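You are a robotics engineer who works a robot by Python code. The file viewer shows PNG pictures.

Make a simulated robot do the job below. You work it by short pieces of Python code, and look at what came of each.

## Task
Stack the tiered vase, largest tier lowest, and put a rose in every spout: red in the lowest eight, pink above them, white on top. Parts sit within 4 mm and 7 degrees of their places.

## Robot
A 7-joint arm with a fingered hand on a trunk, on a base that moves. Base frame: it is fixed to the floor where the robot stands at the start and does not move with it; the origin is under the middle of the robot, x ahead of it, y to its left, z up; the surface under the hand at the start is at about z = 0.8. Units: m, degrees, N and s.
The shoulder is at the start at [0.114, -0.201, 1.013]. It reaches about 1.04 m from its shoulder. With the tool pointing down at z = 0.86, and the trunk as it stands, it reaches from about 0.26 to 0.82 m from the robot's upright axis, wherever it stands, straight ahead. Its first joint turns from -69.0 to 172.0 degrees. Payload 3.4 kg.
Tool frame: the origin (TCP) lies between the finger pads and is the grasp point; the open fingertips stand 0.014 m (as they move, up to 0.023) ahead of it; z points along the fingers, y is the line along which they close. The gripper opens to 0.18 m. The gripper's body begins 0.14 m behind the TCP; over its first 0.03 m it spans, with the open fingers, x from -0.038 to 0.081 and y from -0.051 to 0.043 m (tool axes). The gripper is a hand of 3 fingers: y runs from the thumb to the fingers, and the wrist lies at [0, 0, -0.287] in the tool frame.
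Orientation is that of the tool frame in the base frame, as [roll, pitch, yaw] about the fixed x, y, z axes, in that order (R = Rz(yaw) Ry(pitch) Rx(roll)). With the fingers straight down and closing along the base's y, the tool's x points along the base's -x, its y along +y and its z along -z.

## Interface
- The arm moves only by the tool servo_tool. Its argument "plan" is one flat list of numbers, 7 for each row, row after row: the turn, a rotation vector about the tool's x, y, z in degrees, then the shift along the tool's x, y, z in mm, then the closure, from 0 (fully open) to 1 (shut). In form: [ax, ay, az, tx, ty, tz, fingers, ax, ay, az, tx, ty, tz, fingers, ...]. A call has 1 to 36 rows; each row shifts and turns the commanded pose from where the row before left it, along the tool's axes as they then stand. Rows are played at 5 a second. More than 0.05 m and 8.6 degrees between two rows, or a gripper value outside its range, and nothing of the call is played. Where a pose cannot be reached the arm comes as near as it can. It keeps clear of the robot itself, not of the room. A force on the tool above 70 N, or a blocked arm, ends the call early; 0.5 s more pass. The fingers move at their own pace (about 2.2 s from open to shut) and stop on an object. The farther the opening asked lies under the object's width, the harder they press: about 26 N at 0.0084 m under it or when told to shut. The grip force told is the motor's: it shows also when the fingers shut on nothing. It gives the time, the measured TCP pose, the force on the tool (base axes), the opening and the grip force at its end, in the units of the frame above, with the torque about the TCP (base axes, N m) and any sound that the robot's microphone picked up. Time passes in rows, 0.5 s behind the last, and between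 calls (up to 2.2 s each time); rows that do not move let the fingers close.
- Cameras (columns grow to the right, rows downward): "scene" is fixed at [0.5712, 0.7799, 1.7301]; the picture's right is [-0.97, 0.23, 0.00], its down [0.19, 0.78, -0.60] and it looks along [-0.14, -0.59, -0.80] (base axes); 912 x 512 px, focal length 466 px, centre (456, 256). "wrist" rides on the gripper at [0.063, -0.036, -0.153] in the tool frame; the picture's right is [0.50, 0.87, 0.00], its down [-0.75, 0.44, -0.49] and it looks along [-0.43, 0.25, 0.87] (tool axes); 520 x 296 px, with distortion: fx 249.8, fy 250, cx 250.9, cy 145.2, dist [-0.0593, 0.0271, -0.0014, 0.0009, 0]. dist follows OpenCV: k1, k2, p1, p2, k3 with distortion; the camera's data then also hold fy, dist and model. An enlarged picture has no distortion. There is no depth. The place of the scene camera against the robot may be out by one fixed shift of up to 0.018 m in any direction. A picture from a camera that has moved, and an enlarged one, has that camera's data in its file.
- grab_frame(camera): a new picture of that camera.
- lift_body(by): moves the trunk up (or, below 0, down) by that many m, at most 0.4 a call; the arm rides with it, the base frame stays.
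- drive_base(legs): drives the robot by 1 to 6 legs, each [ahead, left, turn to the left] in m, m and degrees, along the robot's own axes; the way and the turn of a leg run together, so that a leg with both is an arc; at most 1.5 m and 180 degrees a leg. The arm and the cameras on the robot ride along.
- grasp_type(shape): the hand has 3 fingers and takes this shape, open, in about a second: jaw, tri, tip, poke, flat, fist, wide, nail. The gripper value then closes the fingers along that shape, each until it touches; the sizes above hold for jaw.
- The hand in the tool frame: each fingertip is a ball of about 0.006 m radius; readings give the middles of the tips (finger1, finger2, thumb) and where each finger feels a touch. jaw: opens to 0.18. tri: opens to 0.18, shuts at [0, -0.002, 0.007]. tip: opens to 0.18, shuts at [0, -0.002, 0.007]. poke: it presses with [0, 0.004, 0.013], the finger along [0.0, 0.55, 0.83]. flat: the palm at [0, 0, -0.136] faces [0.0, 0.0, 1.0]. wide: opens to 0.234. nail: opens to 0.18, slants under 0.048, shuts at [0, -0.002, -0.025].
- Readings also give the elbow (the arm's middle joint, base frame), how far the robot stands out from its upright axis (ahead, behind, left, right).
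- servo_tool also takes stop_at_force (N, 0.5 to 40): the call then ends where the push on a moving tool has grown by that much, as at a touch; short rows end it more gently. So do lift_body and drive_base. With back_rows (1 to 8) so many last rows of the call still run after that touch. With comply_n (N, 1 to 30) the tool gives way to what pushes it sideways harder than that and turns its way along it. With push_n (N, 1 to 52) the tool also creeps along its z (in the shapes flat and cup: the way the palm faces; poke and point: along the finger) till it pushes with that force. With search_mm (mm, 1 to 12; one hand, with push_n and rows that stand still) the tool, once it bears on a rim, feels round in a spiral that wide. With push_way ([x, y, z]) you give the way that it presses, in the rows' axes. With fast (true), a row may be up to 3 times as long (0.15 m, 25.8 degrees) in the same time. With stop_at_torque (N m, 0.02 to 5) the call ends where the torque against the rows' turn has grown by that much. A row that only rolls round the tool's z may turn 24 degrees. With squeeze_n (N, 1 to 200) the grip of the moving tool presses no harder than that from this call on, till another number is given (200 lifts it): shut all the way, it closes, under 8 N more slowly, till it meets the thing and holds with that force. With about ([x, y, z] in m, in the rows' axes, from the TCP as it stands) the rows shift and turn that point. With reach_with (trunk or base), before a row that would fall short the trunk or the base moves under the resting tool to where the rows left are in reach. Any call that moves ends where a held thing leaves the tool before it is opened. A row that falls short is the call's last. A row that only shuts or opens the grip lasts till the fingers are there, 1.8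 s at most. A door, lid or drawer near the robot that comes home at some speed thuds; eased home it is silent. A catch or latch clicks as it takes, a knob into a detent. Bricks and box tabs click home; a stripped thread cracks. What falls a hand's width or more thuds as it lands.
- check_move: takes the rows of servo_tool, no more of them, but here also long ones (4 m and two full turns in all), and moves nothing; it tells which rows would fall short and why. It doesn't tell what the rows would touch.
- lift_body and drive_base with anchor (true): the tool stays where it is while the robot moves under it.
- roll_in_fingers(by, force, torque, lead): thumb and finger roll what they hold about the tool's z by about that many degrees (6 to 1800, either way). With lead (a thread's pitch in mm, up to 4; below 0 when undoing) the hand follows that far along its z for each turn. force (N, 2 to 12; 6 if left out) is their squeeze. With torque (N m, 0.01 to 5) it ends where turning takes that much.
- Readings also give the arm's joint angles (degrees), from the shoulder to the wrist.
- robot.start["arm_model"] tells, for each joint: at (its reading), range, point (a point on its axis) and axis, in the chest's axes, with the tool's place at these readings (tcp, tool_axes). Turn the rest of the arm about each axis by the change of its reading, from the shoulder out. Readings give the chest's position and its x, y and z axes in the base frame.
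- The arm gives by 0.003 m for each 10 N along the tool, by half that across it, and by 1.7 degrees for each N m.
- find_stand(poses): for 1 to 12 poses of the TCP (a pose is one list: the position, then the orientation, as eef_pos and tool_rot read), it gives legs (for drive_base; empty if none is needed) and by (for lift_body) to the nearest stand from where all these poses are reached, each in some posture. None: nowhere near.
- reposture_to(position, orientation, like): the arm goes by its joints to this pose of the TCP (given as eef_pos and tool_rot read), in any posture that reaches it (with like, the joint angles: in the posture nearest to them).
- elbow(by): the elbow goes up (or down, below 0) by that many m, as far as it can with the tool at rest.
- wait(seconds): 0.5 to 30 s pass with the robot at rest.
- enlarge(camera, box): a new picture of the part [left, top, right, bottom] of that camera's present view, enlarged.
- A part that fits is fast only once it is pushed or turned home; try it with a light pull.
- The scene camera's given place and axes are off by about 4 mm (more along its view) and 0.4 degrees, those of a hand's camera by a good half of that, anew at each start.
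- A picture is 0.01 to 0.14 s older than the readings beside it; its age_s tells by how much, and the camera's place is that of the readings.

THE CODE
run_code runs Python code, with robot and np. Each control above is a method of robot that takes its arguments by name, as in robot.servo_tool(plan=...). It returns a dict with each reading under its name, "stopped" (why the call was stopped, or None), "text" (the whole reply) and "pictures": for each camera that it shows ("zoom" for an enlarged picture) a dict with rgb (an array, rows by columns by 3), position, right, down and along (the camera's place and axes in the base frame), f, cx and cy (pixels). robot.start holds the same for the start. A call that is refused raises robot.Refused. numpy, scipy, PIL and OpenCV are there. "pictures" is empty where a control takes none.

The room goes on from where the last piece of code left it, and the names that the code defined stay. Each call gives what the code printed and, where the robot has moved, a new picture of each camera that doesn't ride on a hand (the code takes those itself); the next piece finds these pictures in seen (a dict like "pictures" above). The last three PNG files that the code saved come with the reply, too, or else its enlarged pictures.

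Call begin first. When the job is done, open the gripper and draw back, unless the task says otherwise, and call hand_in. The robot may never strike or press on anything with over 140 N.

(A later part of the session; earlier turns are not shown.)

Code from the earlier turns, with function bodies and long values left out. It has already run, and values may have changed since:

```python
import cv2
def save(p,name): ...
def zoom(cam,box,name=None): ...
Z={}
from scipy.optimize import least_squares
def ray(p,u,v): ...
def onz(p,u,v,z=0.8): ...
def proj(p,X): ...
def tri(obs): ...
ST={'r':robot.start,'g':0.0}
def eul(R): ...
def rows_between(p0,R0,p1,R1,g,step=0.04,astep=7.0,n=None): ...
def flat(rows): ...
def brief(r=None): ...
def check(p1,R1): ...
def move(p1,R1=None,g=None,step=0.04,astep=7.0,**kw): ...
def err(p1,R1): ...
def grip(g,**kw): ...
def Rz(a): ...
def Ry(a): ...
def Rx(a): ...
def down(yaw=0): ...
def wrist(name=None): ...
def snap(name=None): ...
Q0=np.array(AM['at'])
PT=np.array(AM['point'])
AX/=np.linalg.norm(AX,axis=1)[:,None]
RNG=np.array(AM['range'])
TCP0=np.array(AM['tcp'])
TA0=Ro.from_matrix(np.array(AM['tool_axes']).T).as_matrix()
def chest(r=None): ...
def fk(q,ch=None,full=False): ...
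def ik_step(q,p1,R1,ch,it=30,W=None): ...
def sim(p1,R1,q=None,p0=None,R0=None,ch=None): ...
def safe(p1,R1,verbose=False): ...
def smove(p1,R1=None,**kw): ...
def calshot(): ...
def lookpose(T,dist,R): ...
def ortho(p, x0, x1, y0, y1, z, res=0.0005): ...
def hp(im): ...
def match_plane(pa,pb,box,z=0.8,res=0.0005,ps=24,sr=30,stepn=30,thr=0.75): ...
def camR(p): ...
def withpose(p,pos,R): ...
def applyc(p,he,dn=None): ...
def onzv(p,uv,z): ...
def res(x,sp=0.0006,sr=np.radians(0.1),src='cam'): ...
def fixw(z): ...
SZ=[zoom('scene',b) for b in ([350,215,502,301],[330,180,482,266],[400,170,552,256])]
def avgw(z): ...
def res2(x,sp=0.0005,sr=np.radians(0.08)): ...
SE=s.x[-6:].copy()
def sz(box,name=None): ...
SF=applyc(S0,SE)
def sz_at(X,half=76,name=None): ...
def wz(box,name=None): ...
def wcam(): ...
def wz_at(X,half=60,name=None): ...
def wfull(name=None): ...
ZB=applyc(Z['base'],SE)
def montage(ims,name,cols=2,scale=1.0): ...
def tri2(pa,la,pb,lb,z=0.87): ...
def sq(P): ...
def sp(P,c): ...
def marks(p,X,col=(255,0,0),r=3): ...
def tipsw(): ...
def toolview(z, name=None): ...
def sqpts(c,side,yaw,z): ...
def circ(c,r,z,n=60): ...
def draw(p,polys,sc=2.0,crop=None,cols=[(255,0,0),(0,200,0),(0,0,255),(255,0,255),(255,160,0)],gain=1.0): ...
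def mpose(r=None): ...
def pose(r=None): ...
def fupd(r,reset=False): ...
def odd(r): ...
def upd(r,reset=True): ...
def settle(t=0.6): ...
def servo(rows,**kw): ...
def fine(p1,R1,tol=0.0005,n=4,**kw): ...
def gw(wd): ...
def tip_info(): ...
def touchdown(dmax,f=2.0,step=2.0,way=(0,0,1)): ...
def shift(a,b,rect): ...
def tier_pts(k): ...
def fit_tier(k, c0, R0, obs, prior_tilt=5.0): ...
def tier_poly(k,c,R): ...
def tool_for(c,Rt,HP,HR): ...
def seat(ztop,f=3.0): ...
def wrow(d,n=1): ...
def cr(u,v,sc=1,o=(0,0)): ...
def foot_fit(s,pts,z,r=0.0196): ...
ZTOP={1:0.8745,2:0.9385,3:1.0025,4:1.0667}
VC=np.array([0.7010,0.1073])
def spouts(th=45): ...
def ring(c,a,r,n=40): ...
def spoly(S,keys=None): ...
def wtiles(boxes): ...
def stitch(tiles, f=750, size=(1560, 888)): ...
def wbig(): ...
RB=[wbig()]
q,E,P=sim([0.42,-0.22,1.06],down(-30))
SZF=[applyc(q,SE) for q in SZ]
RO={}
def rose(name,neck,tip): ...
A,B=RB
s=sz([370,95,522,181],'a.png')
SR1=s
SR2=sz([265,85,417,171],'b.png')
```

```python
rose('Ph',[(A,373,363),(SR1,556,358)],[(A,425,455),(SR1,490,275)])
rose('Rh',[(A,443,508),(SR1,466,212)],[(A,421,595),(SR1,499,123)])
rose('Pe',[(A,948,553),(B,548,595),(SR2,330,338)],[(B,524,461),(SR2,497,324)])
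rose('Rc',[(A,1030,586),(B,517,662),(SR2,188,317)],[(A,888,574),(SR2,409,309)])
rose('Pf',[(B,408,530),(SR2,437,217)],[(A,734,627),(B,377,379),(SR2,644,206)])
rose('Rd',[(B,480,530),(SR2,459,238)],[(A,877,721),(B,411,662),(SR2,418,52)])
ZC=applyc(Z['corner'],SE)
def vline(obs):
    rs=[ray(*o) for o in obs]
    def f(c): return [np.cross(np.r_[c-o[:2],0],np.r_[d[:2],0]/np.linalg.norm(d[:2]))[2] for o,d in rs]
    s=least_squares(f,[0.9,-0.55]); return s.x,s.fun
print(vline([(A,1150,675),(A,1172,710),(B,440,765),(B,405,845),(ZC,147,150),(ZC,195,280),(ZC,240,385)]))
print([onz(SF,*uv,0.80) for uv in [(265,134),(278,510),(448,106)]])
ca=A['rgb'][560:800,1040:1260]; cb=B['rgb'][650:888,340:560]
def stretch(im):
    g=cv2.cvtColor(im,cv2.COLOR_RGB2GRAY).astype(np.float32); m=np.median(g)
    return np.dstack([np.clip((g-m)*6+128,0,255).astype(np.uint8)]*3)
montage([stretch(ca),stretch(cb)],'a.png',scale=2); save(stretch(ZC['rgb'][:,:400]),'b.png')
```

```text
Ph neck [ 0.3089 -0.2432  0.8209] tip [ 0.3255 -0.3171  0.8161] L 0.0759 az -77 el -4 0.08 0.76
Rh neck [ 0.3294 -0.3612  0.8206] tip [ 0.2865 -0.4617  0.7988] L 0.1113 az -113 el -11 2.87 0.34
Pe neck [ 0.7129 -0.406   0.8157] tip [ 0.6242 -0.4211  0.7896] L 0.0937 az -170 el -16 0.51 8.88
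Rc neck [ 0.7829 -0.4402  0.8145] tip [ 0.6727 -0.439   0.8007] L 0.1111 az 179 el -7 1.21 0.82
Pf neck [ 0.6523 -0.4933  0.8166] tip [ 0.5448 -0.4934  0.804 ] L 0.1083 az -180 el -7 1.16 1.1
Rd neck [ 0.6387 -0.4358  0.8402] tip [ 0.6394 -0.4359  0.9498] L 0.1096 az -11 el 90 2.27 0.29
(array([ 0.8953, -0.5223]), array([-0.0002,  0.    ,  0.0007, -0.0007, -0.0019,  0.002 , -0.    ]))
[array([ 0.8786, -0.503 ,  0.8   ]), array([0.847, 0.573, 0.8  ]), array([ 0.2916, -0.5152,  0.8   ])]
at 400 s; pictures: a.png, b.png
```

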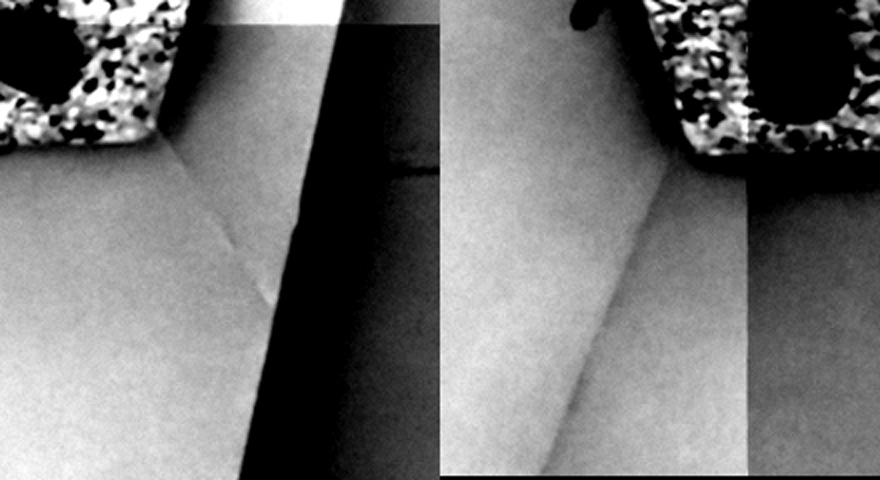

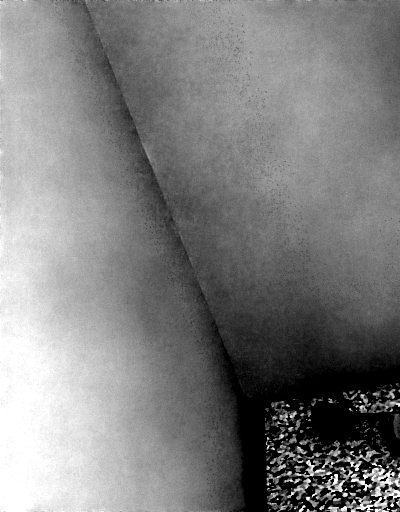

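```python
import math
KK=[np.array([[0,-a[2],a[1]],[a[2],0,-a[0]],[-a[1],a[0],0]]) for a in AX]; KK2=[k@k for k in KK]; I3=np.eye(3)
def fk(q,ch=None,full=False):
    cp,cR=ch or chest()
    R=cR;t=cp;pts=np.empty((7,3));axs=np.empty((7,3))
    for i in range(7):
        P=R@PT[i]+t; pts[i]=P; axs[i]=R@AX[i]
        a=math.radians(q[i]-Q0[i]); R=R@(I3+math.sin(a)*KK[i]+(1-math.cos(a))*KK2[i]); t=P-R@PT[i]
    p=R@TCP0+t; Rt=R@TA0
    return (p,Rt,pts,axs) if full else (p,Rt)
def logR(R): return cv2.Rodrigues(R)[0].ravel()
def expR(v): return cv2.Rodrigues(np.asarray(v,float))[0]
def crs(a,b): return np.stack([a[...,1]*b[...,2]-a[...,2]*b[...,1],a[...,2]*b[...,0]-a[...,0]*b[...,2],a[...,0]*b[...,1]-a[...,1]*b[...,0]],-1)
def ik_step(q,p1,R1,ch,it=8,W=None):
    q=np.array(q,float)
    for k in range(it):
        p,R,pts,axs=fk(q,ch,True)
        e=np.concatenate([p1-p,0.3*logR(R1@R.T)])
        if e@e<1e-7: break
        J=np.vstack([crs(axs,p-pts).T,0.3*axs.T]); act=np.ones(7)
        for _ in range(3):
            Ja=J*act
            dq=np.degrees(Ja.T@np.linalg.solve(Ja@Ja.T+1e-4*np.eye(6),e))
            bad=((q>=RNG[:,1]-1e-6)&(dq>0))|((q<=RNG[:,0]+1e-6)&(dq<0))
            if not bad.any(): break
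            act[bad]=0
        m=np.abs(dq).max()
        if m>10: dq*=10/m
        q=np.clip(q+dq,RNG[:,0],RNG[:,1])
    return q,math.sqrt(e@e)
def seg(a,b,r0,r1=None,sp=None):
    a=np.array(a,float);b=np.array(b,float); r1=r0 if r1 is None else r1
    n=max(2,int(np.linalg.norm(b-a)/(sp or min(r0,r1)*1.2))+2); t=np.linspace(0,1,n)[:,None]
    return np.c_[a+(b-a)*t,r0+(r1-r0)*t]
def hand_spheres(w):
    r=w/2+0.006; S=[]
    for ang in (30,150,-90):
        u=np.array([math.cos(math.radians(ang)),math.sin(math.radians(ang)),0]); z=np.array([0,0,1.])
        b=u*r+z*0.007; j1=u*(0.028+(r-0.009)*0.82)-z*0.026; j2=u*(0.053+(r-0.009)*0.5)-z*0.069; j3=u*0.036-z*0.135
        S+=[np.r_[b,0.0068][None],seg(b+(j1-b)*0.3,j1,0.008),seg(j1,j2,0.009),seg(j2,j3,0.009)]
    S+=[seg([0,0,-0.165],[0,0,-0.2],0.05,0.042),seg([0,0,-0.22],[0,0,-0.25],0.042),np.array([[0.066,-0.038,-0.165,0.027],[0.04,-0.023,-0.185,0.02]])]
    return np.vstack(S)
def rose_spheres(neck,tip):
    d=(tip-neck)/np.linalg.norm(tip-neck)
    return np.vstack([seg(neck,tip,0.003,sp=0.006),np.r_[neck-d*0.008,0.013][None],np.r_[neck-d*0.022,0.019][None]])
SP=spouts(40)
def vase_spheres(skip=None):
    S=[]
    for k,R_ in [(1,0.063),(2,0.052),(3,0.041),(4,0.031)]:
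        zc=ZTOP[k]-0.044; rr=min(0.032,R_)
        for a in np.linspace(0,2*np.pi,12,endpoint=False): S.append([[*(VC+(R_-rr)*np.array([np.cos(a),np.sin(a)])),zc,rr]])
    for a in np.linspace(0,2*np.pi,24,endpoint=False): S.append([[*(VC+0.062*np.array([np.cos(a),np.sin(a)])),0.803,0.01]])
    S.append([[*VC,1.078,0.023]])
    for k,(m,a) in SP.items():
        if k!=skip: S.append(seg(m-a*0.004,m-a*0.04,0.0098,0.009,sp=0.008))
    return np.vstack(S)
PLACED={}; DEPTH=0.045; STEM=0.109
def placed_spheres(k,depth=None):
    m,a=SP[k]; tip=m-a*(depth or DEPTH); return rose_spheres(tip+a*STEM,tip)
def env(skip_spout=None,skip_rose=None,placed=None,roses=True):
    S=[vase_spheres(skip_spout)]
    for k in (PLACED if placed is None else placed): 
        if k!=skip_spout: S.append(placed_spheres(k))
    if roses:
        for n_,(a,b) in RO.items():
            if n_!=skip_rose: S.append(rose_spheres(a,b))
    return np.vstack(S)
def static_clear(S):
    x,y,z,r=S.T
    wb=(0.895-0.0265*(y+0.522))-x-r; ws=y-(-0.522-0.025*(0.895-x))-r
    def box(lo,hi):
        d=np.maximum(np.maximum(np.array(lo)-S[:,:3],S[:,:3]-np.array(hi)),0); return np.linalg.norm(d,axis=1)-r
    tb=box([0.272,-0.52,0.0],[0.9,0.62,0.8005]); bd=box([0.345,0.24,0],[0.70,0.59,0.808])
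    rk=np.minimum(box([0.365,-0.485,0],[0.545,-0.118,0.81]),box([0.385,-0.47,0],[0.535,-0.125,0.843]))
    return np.minimum(wb,ws),np.minimum(np.minimum(tb,bd),rk)
def arm_spheres(pts):
    return np.vstack([seg(pts[2],pts[3],0.06,0.07,sp=0.07),seg(pts[3],pts[4],0.072,0.06,sp=0.06),seg(pts[4],pts[5],0.055,0.06,sp=0.05),np.r_[pts[5],0.08][None]])
from scipy.spatial.distance import cdist
def sdist(S,E): return (cdist(S[:,:3],E[:,:3])-S[:,3:4]-E[:,3]).min()
def xf(S,p,R): return np.c_[S[:,:3]@R.T+p,S[:,3]]
def clear(q,ch,HS,E,held=None):
    p,R,pts,axs=fk(q,ch,True); Aa=arm_spheres(pts); H=xf(HS,p,R)
    aw,at=static_clear(Aa); hw,ht=static_clear(H)
    out=[min(aw.min(),at.min(),sdist(Aa,E)),hw.min(),ht.min(),sdist(H,E),1.0]
    if held is not None:
        G=xf(held,p,R); gw_,gt=static_clear(G); out[4]=min(gw_.min(),gt.min(),sdist(G,E))
    return out  # arm, hand-wall, hand-table, hand-things, held
def simpath(q,ch,wps,HS,E,held=None,ds=0.025,da=7):
    p0,R0=fk(q,ch); C=[];emax=0;jm=999;Qs=[]
    for p1,R1 in wps:
        rv=logR(R0.T@R1); n=max(1,int(np.linalg.norm(p1-p0)/ds)+1,int(np.degrees(np.linalg.norm(rv))/da)+1)
        for i in range(1,n+1):
            q,e=ik_step(q,p0+(p1-p0)*i/n,R0@expR(rv*i/n),ch); emax=max(emax,e)
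            if e>0.004: return dict(ok=False,q=q,e=e,c=np.zeros(5)-1,jm=0)
            C.append(clear(q,ch,HS,E,held)); jm=min(jm,np.min(np.minimum(q-RNG[:,0],RNG[:,1]-q)))
        p0,R0=p1,R1; Qs.append(q)
    return dict(ok=True,q=q,e=emax,c=np.min(C,0),jm=jm,C=np.array(C),Qs=Qs)
def frames(a,key):
    if key==(5,0): r=np.array([1.,0,0]); n_=-r
    else:
        r=np.r_[SP[key][1][:2],0]; r/=np.linalg.norm(r); n_=np.array([0,0,1.])-a*a[2]; n_/=np.linalg.norm(n_)
    t=np.cross([0,0,1.],r); t=t-a*(t@a); t/=np.linalg.norm(t)
    return n_,t
TP0=np.array([-0.081,-0.003,0.007]); D0=np.array([-1.,0,0])
def ins_pose(key,phi,s,tp=TP0,d=D0,a=None,m=None):
    # s: how far the stem tip is outside the mouth
    if m is None: m=SP[key][0]
    if a is None: a=SP[key][1]
    n_,t=frames(a,key); h=math.cos(math.radians(phi))*n_+math.sin(math.radians(phi))*t
    e1=-d; e3=np.array([0,0,1.])-e1*e1[2]; e3/=np.linalg.norm(e3)
    R=np.c_[a,np.cross(-h,a),-h]@np.c_[e1,np.cross(e3,e1),e3].T
    return m+a*s-R@tp,R
def held_spheres(tp=TP0,d=D0): return rose_spheres(tp-d*STEM,tp)
HSo=hand_spheres(0.032); HSc=hand_spheres(0.010)
def hand_only(key,phi,placed):
    E=env(None,placed=[k for k in placed if k!=key],roses=False); out=[]
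    Wr=np.vstack([HSo,[[0,0,-0.287,0.08]]])
    for s_,back in [(0.01,0),(-0.02,0),(-DEPTH,0),(-DEPTH,0.03),(-DEPTH,0.06),(-DEPTH,0.1)]:
        p,R=ins_pose(key,phi,s_); H=xf(Wr,p-R[:,2]*back,R); w_,t_=static_clear(H); out.append([w_.min(),t_.min(),sdist(H[3:],E)])
    return np.min(out,0)
for key in SP:
    placed=[k for k in SP if k[0]<=key[0]]
    print(key,' '.join('%d:%d'%(phi,1000*hand_only(key,phi,placed).min()) for phi in (-120,-105,-90,-75,-60,-45,-30,0,30,45,60,75,90,105,120)))
```

```text
(1, 0) -120:-331 -105:-316 -90:-278 -75:-219 -60:-143 -45:-57 -30:-33 0:-72 30:-38 45:-21 60:-23 75:1 90:7 105:-55 120:-80
(1, 1) -120:-80 -105:-51 -90:-65 -75:-118 -60:-150 -45:-159 -30:-146 0:-72 30:-38 45:-21 60:-23 75:1 90:-23 105:-47 120:-80
(1, 2) -120:-80 -105:-51 -90:3 -75:-7 -60:-20 -45:-24 -30:-33 0:-72 30:-150 45:-183 60:-193 75:-178 90:-140 105:-81 120:-80
(1, 3) -120:-80 -105:-51 -90:-26 -75:-7 -60:-20 -45:-24 -30:-33 0:-72 30:-38 45:-29 60:-85 75:-165 90:-234 105:-287 120:-319
(2, 0) -120:-187 -105:-124 -90:-68 -75:-15 -60:-26 -45:-29 -30:-22 0:-55 30:-27 45:-26 60:-29 75:-7 90:-34 105:-69 120:-120
(2, 1) -120:-215 -105:-262 -90:-284 -75:-279 -60:-248 -45:-193 -30:-117 0:-55 30:-27 45:-26 60:-29 75:-7 90:-6 105:-20 120:-48
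(2, 2) -120:-55 -105:-4 -90:-22 -75:-14 -60:-26 -45:-29 -30:-43 0:-104 30:-85 45:-46 60:-29 75:-7 90:-6 105:-20 120:-80
(2, 3) -120:-80 -105:-20 -90:-22 -75:-14 -60:-26 -45:-29 -30:-22 0:-55 30:-79 45:-166 60:-235 75:-282 90:-304 105:-299 120:-268
(3, 0) -120:-318 -105:-303 -90:-265 -75:-206 -60:-130 -45:-44 -30:-15 0:-20 30:-25 45:-27 60:-30 75:-10 90:-7 105:-15 120:-21
(3, 1) -120:-9 -105:-11 -90:-81 -75:-134 -60:-166 -45:-175 -30:-161 0:-69 30:-25 45:-27 60:-30 75:-10 90:-7 105:-15 120:-21
(3, 2) -120:-9 -105:-5 -90:-19 -75:-14 -60:-27 -45:-30 -30:-15 0:-35 30:-163 45:-196 60:-206 75:-191 90:-153 105:-94 120:-21
(3, 3) -120:-9 -105:-5 -90:-19 -75:-14 -60:-27 -45:-30 -30:-15 0:-20 30:-25 45:-27 60:-70 75:-149 90:-218 105:-271 120:-303
(4, 0) -120:-167 -105:-105 -90:-48 -75:-13 -60:-24 -45:-26 -30:-3 0:0 30:-13 45:-24 60:-26 75:-11 90:-15 105:-49 120:-100
(4, 1) -120:-217 -105:-264 -90:-286 -75:-281 -60:-250 -45:-195 -30:-119 0:0 30:-13 45:-24 60:-26 75:-11 90:-8 105:-8 120:-17
(4, 2) -120:-9 -105:-6 -90:-15 -75:-13 -60:-24 -45:-26 -30:-62 0:-124 30:-104 45:-65 60:-26 75:-11 90:-8 105:-8 120:-17
(4, 3) -120:-9 -105:-6 -90:-15 -75:-13 -60:-24 -45:-26 -30:-3 0:0 30:-77 45:-164 60:-233 75:-280 90:-302 105:-297 120:-266
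(5, 0) -120:-93 -105:2 -90:-15 -75:-13 -60:7 -45:7 -30:7 0:-15 30:7 45:7 60:7 75:5 90:-15 105:-13 120:-106
at 400 s; pictures: none, as the robot has not moved
```

```python
def stem_in_hand(beta,flip=False,L=0.085):
    sx=1 if flip else -1; d=np.array([sx*math.cos(math.radians(beta)),0,math.sin(math.radians(beta))])
    return np.array([0,-0.003,0.007])+d*L,d
HSr=hand_spheres(0.024)
def hand_only(key,phi,E,beta=0,flip=False,depth=None):
    depth=depth or DEPTH
    tp,d=stem_in_hand(beta,flip); out=[]
    Wr=np.vstack([HSr,[[0,0,-0.287,0.08]]])
    for s_,back in [(0.005,0),(-0.02,0),(-depth,0),(-depth,0.025)]:
        p,R=ins_pose(key,phi,s_,tp,d); H=xf(Wr,p-R[:,2]*back,R); w_,t_=static_clear(H); out.append([w_.min(),t_.min(),sdist(H,E)])
    return np.min(out)
def best(key,placed,betas=(0,),flips=(False,),depth=None):
    E=env(None,placed=[k for k in placed if k!=key],roses=False); out=[]
    for sgn in (-1,1):
        out.append(max((hand_only(key,sgn*phi,E,b,f,depth),sgn*phi,b,f) for phi in range(0,125,8) for b in betas for f in flips))
    return ' | '.join('%3d mm phi %4d b %3d f%d'%(1000*o[0],*o[1:]) for o in out)
for name,fn in [('lower tiers only',lambda key:[k for k in SP if k[0]<key[0]]),('lower+same',lambda key:[k for k in SP if k[0]<=key[0]]),('upper+same',lambda key:[k for k in SP if k[0]>=key[0]])]:
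    print(name)
    for key in SP: print(' ',key,best(key,fn(key)),'  ||  ',best(key,fn(key),(-10,0,15),(False,True)))
```

```text
lower tiers only
  (1, 0) -28 mm phi  -32 b   0 f0 |  11 mm phi   88 b   0 f0   ||   -21 mm phi  -32 b  15 f1 |  14 mm phi   64 b  15 f1
  (1, 1)  -4 mm phi  -96 b   0 f0 |   8 mm phi   80 b   0 f0   ||    14 mm phi  -88 b  15 f0 |  14 mm phi  104 b  15 f0
  (1, 2)   5 mm phi  -88 b   0 f0 | -36 mm phi  104 b   0 f0   ||    14 mm phi  -88 b  15 f0 |   9 mm phi  112 b  15 f0
  (1, 3)   3 mm phi  -56 b   0 f0 | -19 mm phi   40 b   0 f0   ||    14 mm phi  -64 b  15 f0 | -12 mm phi   40 b   0 f1
  (2, 0)  -1 mm phi  -56 b   0 f0 |  -4 mm phi   72 b   0 f0   ||    -1 mm phi  -56 b   0 f0 |   4 mm phi   56 b  15 f1
  (2, 1) -32 mm phi  -16 b   0 f0 |   6 mm phi   96 b   0 f0   ||   -18 mm phi  -16 b  15 f0 |  14 mm phi  112 b  15 f1
  (2, 2)   6 mm phi -104 b   0 f0 |   6 mm phi   96 b   0 f0   ||    14 mm phi -112 b  15 f0 |  14 mm phi   88 b  15 f0
  (2, 3)  -1 mm phi  -56 b   0 f0 | -31 mm phi   16 b   0 f0   ||    14 mm phi  -88 b  15 f1 | -18 mm phi   16 b  15 f1
  (3, 0)  -9 mm phi  -16 b   0 f0 |  10 mm phi   96 b   0 f0   ||    -5 mm phi  -24 b  15 f0 |  14 mm phi   88 b  15 f0
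  (3, 1)   9 mm phi -112 b   0 f0 |  10 mm phi   96 b   0 f0   ||    14 mm phi -120 b  15 f0 |  14 mm phi   88 b  15 f0
  (3, 2)   9 mm phi -112 b   0 f0 | -18 mm phi  112 b   0 f0   ||    14 mm phi  -88 b  15 f1 |  14 mm phi  112 b  15 f1
  (3, 3)   9 mm phi -112 b   0 f0 | -13 mm phi   40 b   0 f0   ||    14 mm phi  -88 b  15 f1 |   3 mm phi   32 b  15 f1
  (4, 0)  11 mm phi  -16 b   0 f0 |   2 mm phi    0 b   0 f0   ||    14 mm phi  -40 b  15 f0 |  14 mm phi   40 b  15 f1
  (4, 1)   9 mm phi   -8 b   0 f0 |   8 mm phi   96 b   0 f0   ||    14 mm phi   -8 b  15 f0 |  14 mm phi  120 b  15 f1
  (4, 2)  11 mm phi  -48 b   0 f0 |   8 mm phi   96 b   0 f0   ||    14 mm phi  -40 b  15 f0 |  14 mm phi  120 b  15 f1
  (4, 3)  11 mm phi  -16 b   0 f0 |   2 mm phi    0 b   0 f0   ||    14 mm phi  -40 b  15 f0 |  14 mm phi   16 b  15 f1
  (5, 0)  11 mm phi  -48 b   0 f0 |  11 mm phi   48 b   0 f0   ||    14 mm phi  -64 b  15 f1 |  14 mm phi   88 b  15 f1
lower+same
  (1, 0) -28 mm phi  -32 b   0 f0 |  11 mm phi   88 b   0 f0   ||   -21 mm phi  -32 b  15 f1 |  14 mm phi   88 b  15 f1
  (1, 1)  -4 mm phi  -96 b   0 f0 |   8 mm phi   80 b   0 f0   ||    14 mm phi  -88 b  15 f0 |  14 mm phi  104 b  15 f0
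  (1, 2)   5 mm phi  -88 b   0 f0 | -36 mm phi  104 b   0 f0   ||    14 mm phi  -88 b  15 f0 |   9 mm phi  112 b  15 f0
  (1, 3)   2 mm phi  -88 b   0 f0 | -19 mm phi   40 b   0 f0   ||    14 mm phi  -64 b  15 f0 | -12 mm phi   40 b   0 f1
  (2, 0) -10 mm phi  -72 b   0 f0 |  -4 mm phi   72 b   0 f0   ||    -1 mm phi  -48 b  15 f0 |   1 mm phi   48 b  15 f1
  (2, 1) -32 mm phi  -16 b   0 f0 |   6 mm phi   96 b   0 f0   ||   -18 mm phi  -16 b  15 f0 |  14 mm phi  112 b  15 f1
  (2, 2)   6 mm phi -104 b   0 f0 |   6 mm phi   96 b   0 f0   ||    14 mm phi -112 b  15 f0 |  14 mm phi   88 b  15 f0
  (2, 3)  -3 mm phi -104 b   0 f0 | -31 mm phi   16 b   0 f0   ||    14 mm phi  -88 b  15 f1 | -18 mm phi   16 b  15 f1
  (3, 0)  -9 mm phi  -16 b   0 f0 |  10 mm phi   96 b   0 f0   ||    -5 mm phi  -24 b  15 f0 |  14 mm phi   88 b  15 f0
  (3, 1)   9 mm phi -112 b   0 f0 |  10 mm phi   96 b   0 f0   ||    14 mm phi -120 b  15 f0 |  14 mm phi   88 b  15 f0
  (3, 2)   9 mm phi -112 b   0 f0 | -18 mm phi  112 b   0 f0   ||    14 mm phi  -88 b  15 f1 |  14 mm phi  112 b  15 f1
  (3, 3)   9 mm phi -112 b   0 f0 | -15 mm phi   40 b   0 f0   ||    14 mm phi  -88 b  15 f1 |   3 mm phi   32 b  15 f1
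  (4, 0)  11 mm phi  -16 b   0 f0 |   2 mm phi    0 b   0 f0   ||    14 mm phi   -8 b  15 f0 |  14 mm phi   16 b  15 f1
  (4, 1)   9 mm phi   -8 b   0 f0 |   8 mm phi   96 b   0 f0   ||    14 mm phi   -8 b  15 f0 |  14 mm phi  120 b  15 f1
  (4, 2)   9 mm phi -112 b   0 f0 |   8 mm phi   96 b   0 f0   ||    14 mm phi -120 b  15 f0 |  14 mm phi  120 b  15 f1
  (4, 3)  11 mm phi  -16 b   0 f0 |   2 mm phi    0 b   0 f0   ||    14 mm phi -120 b  15 f0 |  14 mm phi   16 b  15 f1
  (5, 0)  11 mm phi  -48 b   0 f0 |  11 mm phi   48 b   0 f0   ||    14 mm phi  -64 b  15 f1 |  14 mm phi   88 b  15 f1
upper+same
  (1, 0) -33 mm phi  -40 b   0 f0 |  11 mm phi   88 b   0 f0   ||   -30 mm phi  -40 b -10 f0 |  14 mm phi  104 b  15 f0
  (1, 1)  -4 mm phi  -96 b   0 f0 |   4 mm phi   80 b   0 f0   ||    14 mm phi -104 b  15 f0 |  14 mm phi  104 b  15 f0
  (1, 2)   0 mm phi  -88 b   0 f0 | -36 mm phi  104 b   0 f0   ||    14 mm phi -104 b  15 f0 |   9 mm phi  112 b  15 f0
  (1, 3)   0 mm phi  -88 b   0 f0 | -33 mm phi   40 b   0 f0   ||    14 mm phi -104 b  15 f0 | -27 mm phi   40 b   0 f1
  (2, 0) -15 mm phi  -64 b   0 f0 |  -9 mm phi   72 b   0 f0   ||     3 mm phi  -80 b -10 f1 |   3 mm phi   80 b -10 f0
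  (2, 1) -32 mm phi  -16 b   0 f0 |  11 mm phi   88 b   0 f0   ||   -21 mm phi  -16 b  15 f0 |  14 mm phi  120 b  15 f0
  (2, 2)  11 mm phi -104 b   0 f0 |  11 mm phi   88 b   0 f0   ||    14 mm phi -120 b  15 f1 |  14 mm phi  112 b  15 f0
  (2, 3)   5 mm phi  -96 b   0 f0 | -31 mm phi   16 b   0 f0   ||    14 mm phi -112 b  15 f1 | -21 mm phi   16 b  15 f1
  (3, 0) -20 mm phi  -40 b   0 f0 |  11 mm phi   96 b   0 f0   ||    -8 mm phi  -32 b  15 f1 |  14 mm phi   96 b  15 f0
  (3, 1)  11 mm phi -104 b   0 f0 |  11 mm phi   96 b   0 f0   ||    14 mm phi  -96 b  15 f1 |  14 mm phi   96 b  15 f0
  (3, 2)  11 mm phi -104 b   0 f0 |  11 mm phi  120 b   0 f0   ||    14 mm phi  -96 b  15 f1 |  14 mm phi  112 b  15 f1
  (3, 3)  11 mm phi -120 b   0 f0 | -15 mm phi   40 b   0 f0   ||    14 mm phi  -96 b  15 f1 |  -8 mm phi   32 b  15 f0
  (4, 0)  -2 mm phi  -72 b   0 f0 |   4 mm phi   80 b   0 f0   ||     6 mm phi  -56 b  15 f0 |   9 mm phi   96 b -10 f1
  (4, 1) -18 mm phi  -16 b   0 f0 |  11 mm phi  104 b   0 f0   ||   -15 mm phi  -16 b -10 f1 |  14 mm phi   96 b  15 f0
  (4, 2)  11 mm phi -104 b   0 f0 |  11 mm phi  104 b   0 f0   ||    14 mm phi -112 b  15 f0 |  14 mm phi   96 b  15 f0
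  (4, 3)  11 mm phi -104 b   0 f0 | -15 mm phi   24 b   0 f0   ||    14 mm phi  -96 b  15 f1 | -15 mm phi   24 b -10 f1
  (5, 0)  11 mm phi  -96 b   0 f0 |  11 mm phi   96 b   0 f0   ||    14 mm phi  -64 b  15 f1 |  14 mm phi   88 b  15 f1
at 400 s; pictures: none, as the robot has not moved
```

```python
smove([0.43,-0.05,1.05],down(7),g=gw(0.032)); smove([0.45,0.2,0.97],down(7)); settle()
def overlay_arm(name,sc=2):
    s=sz([250,0,760,300]); q=ST['r']['joint angles']; p,R,pts,axs=fk(q,None,True)
    p1,R1=pose(); print('fk err',(p-p1)*1000)
    S=np.vstack([arm_spheres(pts) if arm_spheres.__code__.co_argcount==1 else arm_spheres(pts,axs),xf(hand_spheres(ST['r']['gripper_width']),p1,R1)])
    im=draw(s,[pts,[pts[5]+axs[5]*0.06]],sc)
    for x in S:
        uv=proj(s,x[:3])[0]*sc; z=(x[:3]-s['position'])@s['along']
        cv2.circle(im,(int(uv[0]),int(uv[1])),int(x[3]*s['f']/z*sc),(255,255,0),1)
    save(im,name)
overlay_arm('a.png',1.7)
```

```text
fk err [-4.3895  4.0155  1.1195]
at 405 s; pictures: scene, a.png
```

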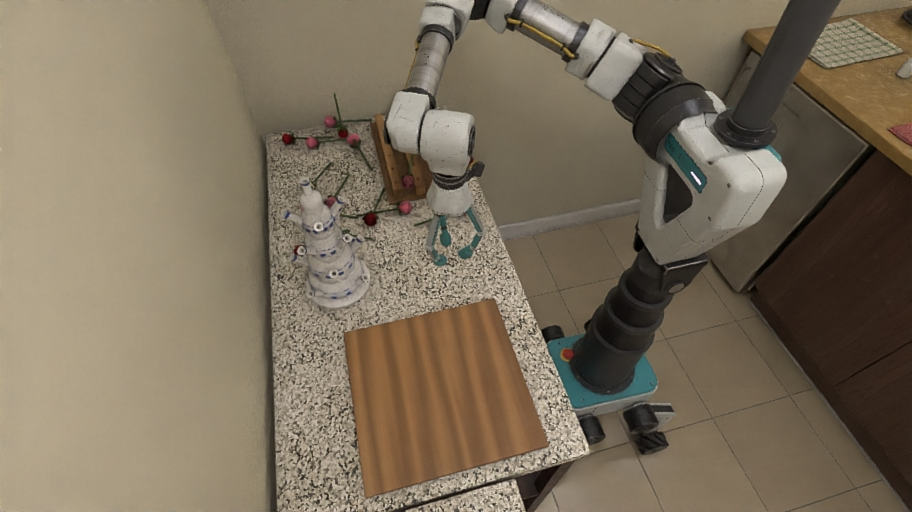

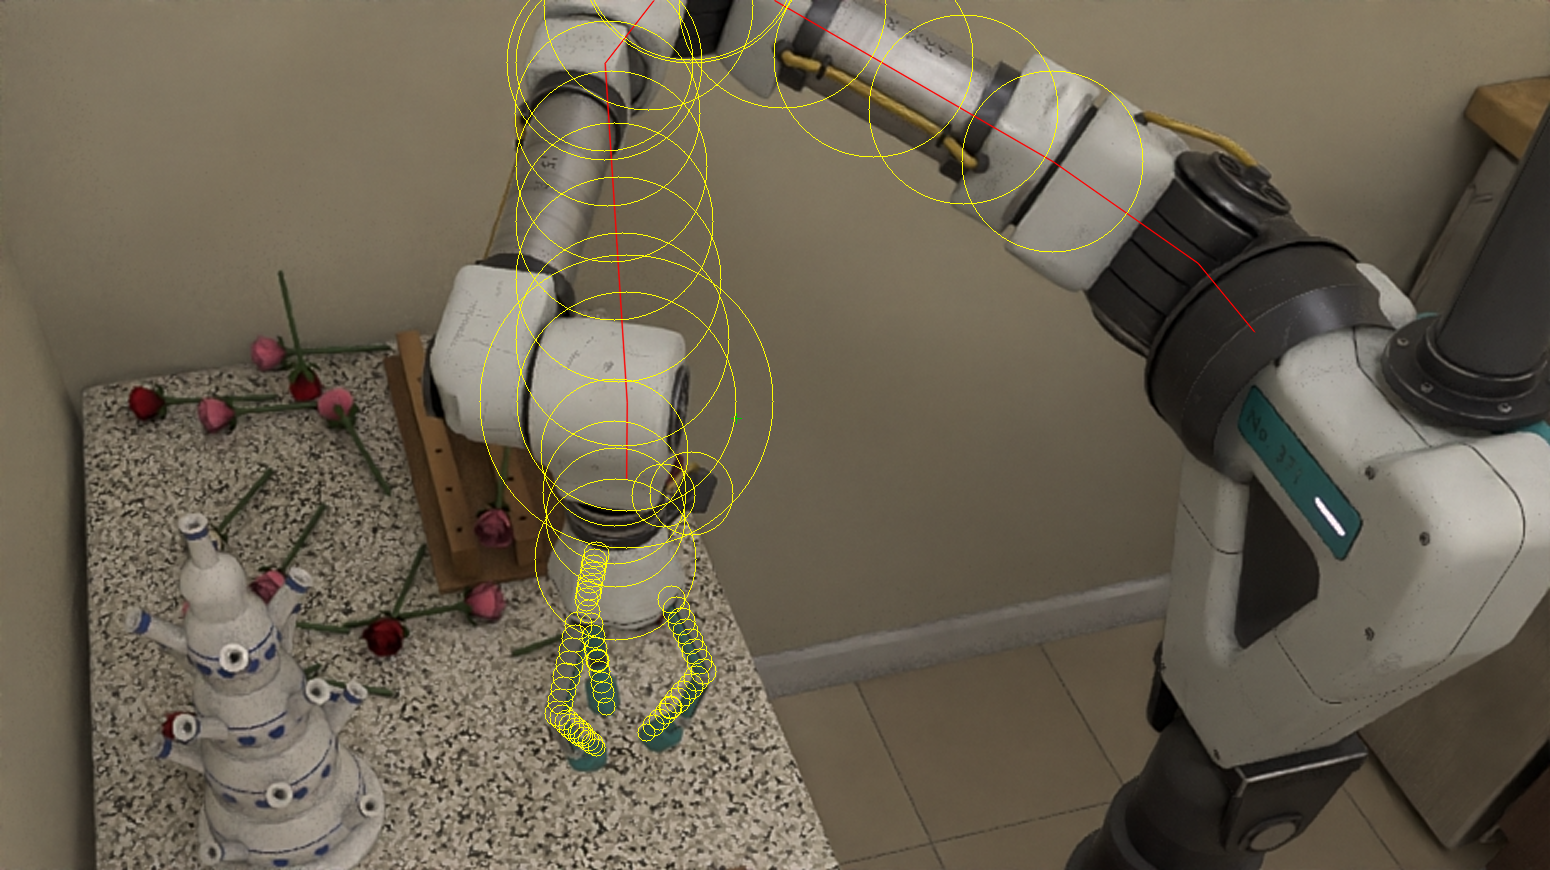

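```python
def arm_spheres(pts,axs):
    w2=pts[5]-0.07*axs[5]
    return np.vstack([seg(pts[2],pts[3],0.062,0.07,sp=0.07),seg(pts[3],pts[4],0.072,0.06,sp=0.06),seg(pts[4],w2,0.05,0.048,sp=0.04),seg(pts[5]+0.003*axs[5],w2,0.058,sp=0.035)])
def clear(q,ch,HS,E,held=None):
    p,R,pts,axs=fk(q,ch,True); Aa=arm_spheres(pts,axs); H=xf(HS,p,R)
    aw,at=static_clear(Aa); hw,ht=static_clear(H)
    out=[min(aw.min(),at.min(),sdist(Aa,E)),hw.min(),ht.min(),sdist(H,E),1.0]
    if held is not None:
        G=xf(held,p,R); gw_,gt=static_clear(G); out[4]=min(gw_.min(),gt.min(),sdist(G,E))
    return out
KEYS=list(SP)
def table(depth,betas=(0,),flips=(False,)):
    T={}
    PS_={k:placed_spheres(k,depth) for k in KEYS}
    Wr=np.vstack([HSr,[[0,0,-0.287,0.06]]])
    for key in KEYS:
        V=vase_spheres(key); rows=[]
        for phi in range(-112,113,4):
          for b in betas:
            for f in flips:
                tp,d=stem_in_hand(b,f); Hs=[]
                for s_,back in [(0.004,0),(-0.02,0),(-depth,0),(-depth,0.02),(-depth,0.04)]:
                    p,R=ins_pose(key,phi,s_,tp,d); Hs.append(xf(Wr,p-R[:,2]*back,R))
                H=np.vstack(Hs); w_,t_=static_clear(H); st=min(w_.min(),t_.min()-0.01,sdist(H,V))
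                if st>-0.005: rows.append((phi,b,f,st,np.array([1 if k==key else sdist(H,PS_[k]) for k in KEYS])))
        T[key]=rows
    return T
def bestopt(T,key,placed):
    idx=[KEYS.index(k) for k in placed]
    return max((min(r[3],r[4][idx].min() if idx else 1),r[0],r[1],r[2]) for r in T[key])
def order(T,group,before):
    # remove last the one that is freest
    rem=list(group); out=[]
    while rem:
        sc=[(bestopt(T,k,before+[x for x in rem if x!=k]),k) for k in rem]
        o,k=max(sc); out.append((k,o)); rem.remove(k)
    return out[::-1]
RED=[k for k in KEYS if k[0]<=2]; PINK=[k for k in KEYS if k[0] in (3,4)]
for depth in (0.035,0.045):
    T=table(depth)
    print('depth',depth)
    for k,o in order(T,RED,[])+order(T,PINK,RED)+order(T,[(5,0)],RED+PINK): print('  ',k,'%.0f mm phi %d'%(o[0]*1000,o[1]))
    print(' free order')
    for k,o in order(T,KEYS,[]): print('  ',k,'%.0f mm phi %d'%(o[0]*1000,o[1]),end=';')
```

```text
depth 0.035
   (2, 0) 5 mm phi -56
   (1, 3) 15 mm phi -92
   (2, 3) 22 mm phi -100
   (1, 2) 16 mm phi -92
   (2, 2) 26 mm phi -104
   (2, 1) 31 mm phi 104
   (1, 1) 13 mm phi 84
   (1, 0) 22 mm phi 92
   (3, 0) 8 mm phi 96
   (3, 1) 9 mm phi -108
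   (3, 3) 9 mm phi -108
   (3, 2) 9 mm phi -108
   (4, 2) 20 mm phi -48
   (4, 1) 18 mm phi -12
   (4, 3) 19 mm phi -16
   (4, 0) 19 mm phi -16
   (5, 0) 24 mm phi 40
 free order
   (2, 0) 5 mm phi -56;   (1, 3) 15 mm phi -92;   (3, 3) 29 mm phi -112;   (2, 3) 22 mm phi -100;   (1, 2) 16 mm phi -92;   (3, 2) 29 mm phi -112;   (2, 2) 26 mm phi -104;   (3, 1) 29 mm phi -112;   (3, 0) 34 mm phi 112;   (2, 1) 31 mm phi 104;   (1, 1) 13 mm phi 84;   (4, 2) 20 mm phi -48;   (4, 1) 18 mm phi -12;   (4, 3) 19 mm phi -16;   (4, 0) 19 mm phi -16;   (1, 0) 22 mm phi 92;   (5, 0) 24 mm phi 40;depth 0.045
   (2, 0) 0 mm phi 72
   (1, 3) 6 mm phi -92
   (2, 3) 17 mm phi -100
   (1, 2) 9 mm phi -92
   (2, 2) 21 mm phi -104
   (2, 1) 30 mm phi 104
   (1, 1) 11 mm phi 84
   (1, 0) 18 mm phi 88
   (3, 3) 8 mm phi -108
   (3, 2) 8 mm phi -108
   (3, 1) 9 mm phi 96
   (3, 0) 9 mm phi 96
   (4, 2) 14 mm phi -52
   (4, 1) 12 mm phi -12
   (4, 3) 12 mm phi -12
   (4, 0) 12 mm phi -12
   (5, 0) 20 mm phi 40
 free order
   (2, 0) 0 mm phi 72;   (1, 3) 6 mm phi -92;   (3, 3) 26 mm phi -112;   (2, 3) 17 mm phi -100;   (1, 2) 9 mm phi -92;   (3, 2) 26 mm phi -112;   (2, 2) 21 mm phi -104;   (3, 1) 26 mm phi -112;   (3, 0) 32 mm phi 112;   (2, 1) 30 mm phi 104;   (1, 1) 11 mm phi 84;   (4, 2) 14 mm phi -52;   (4, 1) 12 mm phi -12;   (4, 3) 12 mm phi -12;   (4, 0) 12 mm phi -12;   (1, 0) 18 mm phi 88;   (5, 0) 20 mm phi 40;
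at 405 s; pictures: none, as the robot has not moved
```

```python
def green(im):
    f=cv2.GaussianBlur(im.astype(np.float32),(0,0),0.8); R_,G,B_=f[...,0],f[...,1],f[...,2]; G=G+1e-3
    return np.clip(np.minimum(((G-R_)/G-0.06)/0.10,((G-B_)/G-0.18)/0.12),0,1)*(G>14)
from scipy.ndimage import map_coordinates
def stem2d(p,neck,tip,t0=0.12,t1=0.97,sw=0.008):
    g=green(p['rgb']); d=tip-neck; pts=[];ws=[]
    for t in np.linspace(t0,t1,40):
        X=neck+d*t; z=(X-p['position'])@p['along']; k=p['f']/z
        uv,uv2=proj(p,[X,X+d*0.01]); e=(uv2-uv)/np.linalg.norm(uv2-uv); n_=np.array([-e[1],e[0]])
        o=np.arange(-(sw+0.004)*k,(sw+0.004)*k,0.5); P=uv+o[:,None]*n_
        v=map_coordinates(g,[P[:,1],P[:,0]],order=1,cval=0.0); m=np.r_[0,(v>0.45).astype(int),0]
        st=np.where(np.diff(m)==1)[0]; en=np.where(np.diff(m)==-1)[0]; bst=None
        for a,b in zip(st,en):
            if a==0 or b==len(o): continue
            wd=(b-a)*0.5/k; c=(o[a]+o[b-1])/2
            if 0.0038<wd<0.0075 and (bst is None or abs(c)<abs(bst[0])): bst=(c,wd)
        if bst: pts.append(uv+bst[0]*n_); ws.append(bst[1])
    if len(pts)<5: return None
    pts=np.array(pts); ws=np.array(ws); bi=None
    for i in range(len(pts)):
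        for j in range(i+2,len(pts)):
            e=pts[j]-pts[i]; e/=np.linalg.norm(e)+1e-9; inl=np.abs((pts-pts[i])@[-e[1],e[0]])<max(1.0,0.0004*k)
            if bi is None or inl.sum()>bi.sum(): bi=inl
    if bi.sum()<5: return None
    pts=pts[bi]; c=pts.mean(0); e=np.linalg.svd(pts-c)[2][0]
    if e@(pts[-1]-pts[0])<0: e=-e
    # the end of the green run beyond the last point
    o=np.arange(0,0.035*k,0.5); P=c+((pts[-1]-c)@e+o)[:,None]*e; v=map_coordinates(g,[P[:,1],P[:,0]],order=1,cval=-1.0)
    idx=np.where(v<0.4)[0]; end=None
    if len(idx) and v[idx[0]]>=0:
        end=P[idx[0]]; nx=np.clip(np.round(end+e*0.0015*k).astype(int),0,[g.shape[1]-1,g.shape[0]-1]); col=p['rgb'][nx[1],nx[0]].astype(float)
        if col[1]>col[0]*1.35 or col[0]>col[1]*1.45: end=None   # hidden by a finger or a bloom
    return dict(pts=pts,w=np.median(ws[bi]),end=end,e=e)
RS=0.0027
def fit_stem(views,neck,tip,prior=0.004,verbose=True,use_end=True,t0=0.12,extra=None,sw=0.008):
    n0,t0_=neck.copy(),tip.copy(); d0=(tip-neck)/np.linalg.norm(tip-neck)
    for it in range(2):
        ob=[(p,stem2d(p,neck,tip,t0=t0,sw=sw if it==0 else 0.004)) for p in views]; ob=[(p,o) for p,o in ob if o]
        def f(x):
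            tp=x[:3]; d=d0+x[3]*u1+x[4]*u2; d=d/np.linalg.norm(d); nk=tp-d*STEM; out=[]
            for p,o in ob:
                a,b=proj(p,[nk,tp]); e=(b-a)/np.linalg.norm(b-a); k=p['f']/((tp-p['position'])@p['along'])
                out.append((o['pts']-a)@[-e[1],e[0]]/k/0.0005*(3/len(o['pts']))**0.5)
                if o['end'] is not None and use_end:
                    v=tp-p['position']; v/=np.linalg.norm(v); ov=RS*abs(v@d)*0.8
                    r_=((o['end']-b)@e/k-ov)
                    if abs(r_)<0.012: out.append([r_/0.0008])
            out+=[(tp-t0_)/prior,(nk-(t0_-d0*STEM))/prior]
            if extra: out.append(extra(nk,tp))
            return np.concatenate(out)
        u1=np.cross(d0,[0.1,0.2,1]);u1/=np.linalg.norm(u1);u2=np.cross(d0,u1)
        s=least_squares(f,np.r_[tip,0,0],x_scale=[1e-3]*3+[1e-2]*2,loss='soft_l1')
        tip=s.x[:3]; d=d0+s.x[3]*u1+s.x[4]*u2; d/=np.linalg.norm(d); neck=tip-d*STEM
    if verbose: print('stem neck',neck,'tip',tip,'az %.1f el %.1f'%(np.degrees(np.arctan2(d[1],d[0])),np.degrees(np.arcsin(d[2]))),'views',[(len(o['pts']),round(o['w']*1000,1),o['end'] is not None) for p,o in ob],'cost %.1f'%s.cost,'moved',((tip-t0_)*1000).round(1))
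    return neck,tip
def pick_pose(neck,tip,roll=0,beta=0,L=0.085,flip=False):
    d=(tip-neck)/np.linalg.norm(tip-neck); g=tip-d*L
    zt=np.array([0,0,-1.]); zt=zt-d*(zt@d); zt/=np.linalg.norm(zt)
    x=d if flip else -d
    R=np.c_[x,np.cross(zt,x),zt]@Rx(roll)@Ry(-beta if not flip else beta).T
    return g-R@np.array([0,-0.003,0.007]),R
nk,tp=RO['Ra']; pg,Rg_=pick_pose(nk,tp); print(pg,eul(Rg_))
smove(pg+[0,0,0.10],Rg_); move(pg+[0,0,0.05],Rg_); settle()
wv=wz_at((nk+tp)/2,130); sv=sz_at((nk+tp)/2)
nk,tp=fit_stem([wv,sv],nk,tp)
def show_stem(views,nk,tp,name='a.png',extra=[]):
    d=(tp-nk)/STEM
    montage([draw(v,[np.array([nk,tp]),ring(tp,d,RS),ring(nk,d,RS),ring(nk-d*0.036,d,0.018)]+extra,2 if v['rgb'].shape[1]<600 else 1.14) for v in views],name,cols=1)
show_stem([wv,sv],nk,tp)
```

```text
[ 0.4098 -0.0309  0.8193] [ 180.       -5.9479 -172.5834]
stem neck [ 0.3867 -0.0375  0.8149] tip [ 0.4941 -0.0236  0.8023] az 7.4 el -6.6 views [(40, np.float64(5.2), True), (40, np.float64(4.6), True)] cost 0.3 moved [ 0.8 -0.6 -1.2]
at 409 s; pictures: scene, a.png
```

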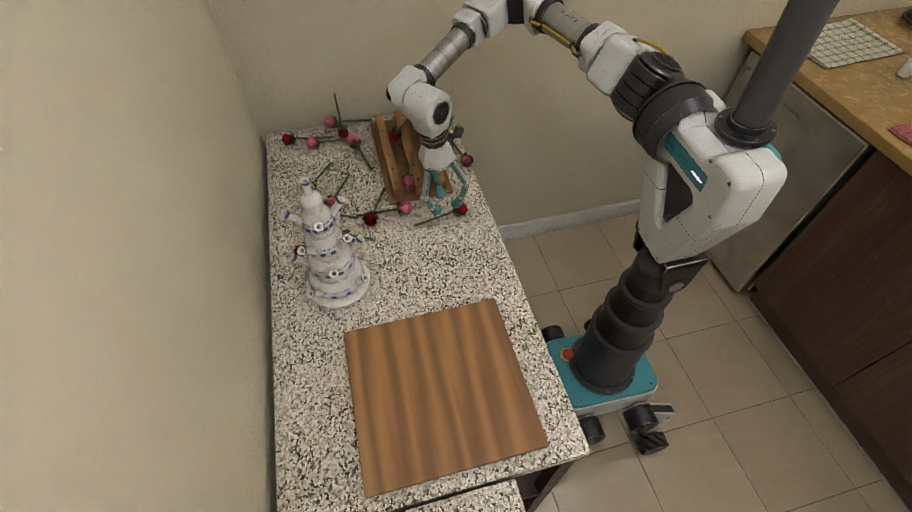

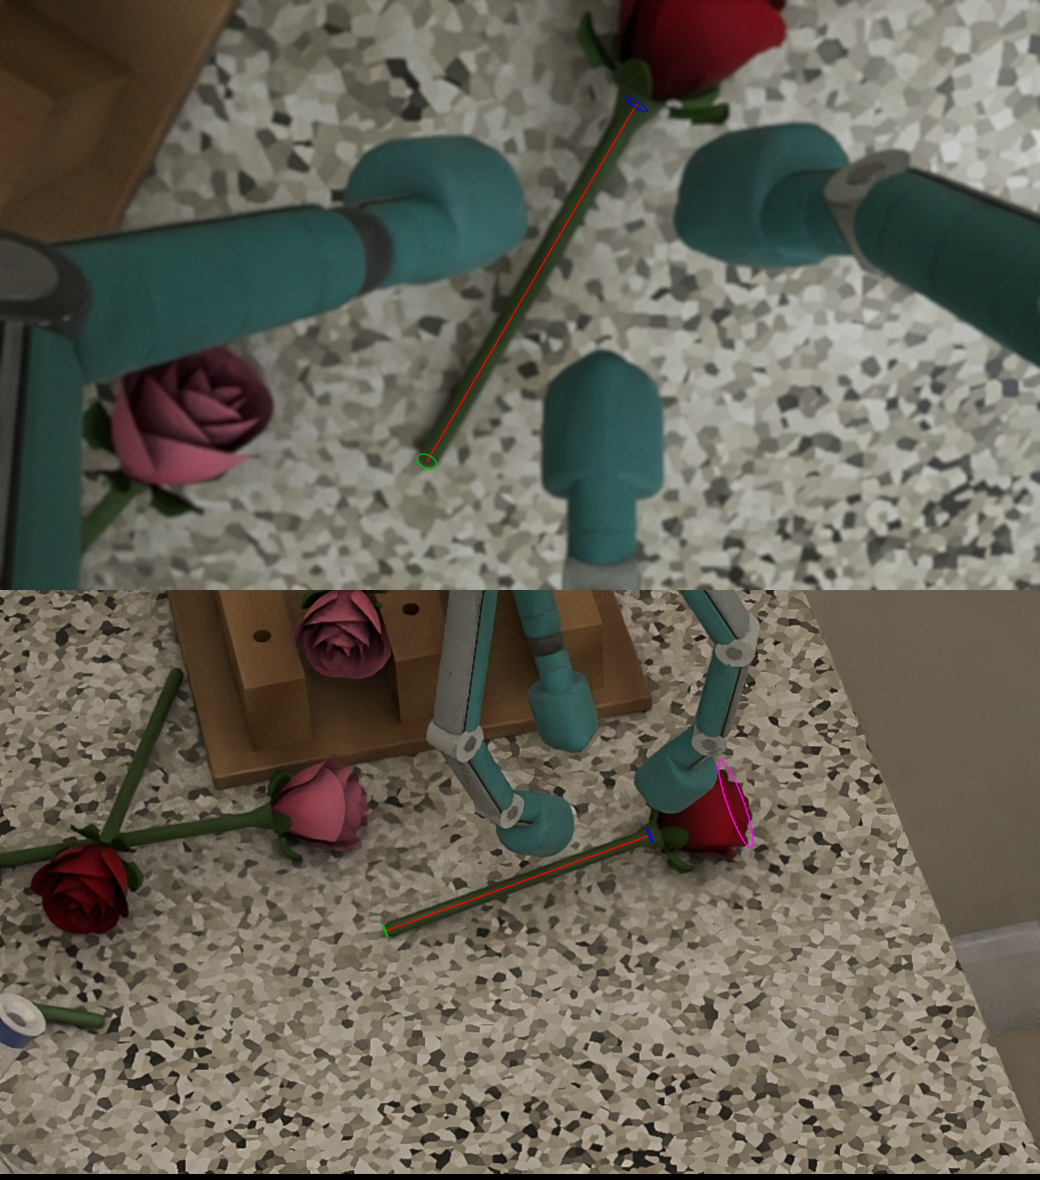

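```python
RS=0.0025
pg,Rg_=pick_pose(nk,tp); print(pg)
move(pg+[0,0,0.015],Rg_,g=gw(0.026),step=0.015); print(fine(pg+[0,0,0.008],Rg_)); print(fine(pg,Rg_,step=0.004)); brief(); tip_info()
ims=[wz([160,60,360,174])]
for wd_ in (0.016,0.0115,0.008):
    grip(gw(wd_)); settle(0.5); print(wd_,end=''); tip_info(); ims.append(wz([160,60,360,174]))
montage(ims,'a.png')
```

```text
[ 0.4108 -0.0314  0.8191]
(array([ 0.2483, -0.2428, -0.2477]), array([ 0.1039, -0.0294,  0.0317]))
(array([ 0.2907, -0.1143, -0.1184]), array([-0.0301,  0.0164,  0.0394]))
pos [ 0.4118 -0.0318  0.8187] rot [-179.9, -6.7, -172.5] F [-0.1, 1.0, 1.2] w 0.0261 gf 0.0 stop None
 tips [[15.7, 10.4, 6.4], [-15.4, 9.4, 6.5], [0.1, -18.8, 7.2]] touch None w 0.0261 gf 0.0
0.016 tips [[13.0, 6.6, 7.1], [-13.3, 7.0, 6.0], [0.0, -13.8, 7.0]] touch None w 0.0178 gf 0.1
0.0115 tips [[9.4, 4.9, 7.1], [-8.6, 5.5, 6.8], [-0.2, -12.0, 6.7]] touch [[0.0089, 0.0006, 0.0065], [-0.0095, -0.0001, 0.0065], [0.0, -0.0058, 0.007]] w 0.0103 gf 0.5
0.008 tips [[5.5, 5.3, 5.3], [-4.8, 5.3, 6.4], [0.4, -10.1, 6.7]] touch [[0.0045, 0.0004, 0.0067], [-0.0044, 0.0021, 0.0059], [0.001, -0.0061, 0.0064]] w 0.0076 gf 3.4
at 416 s; pictures: scene, a.png
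```

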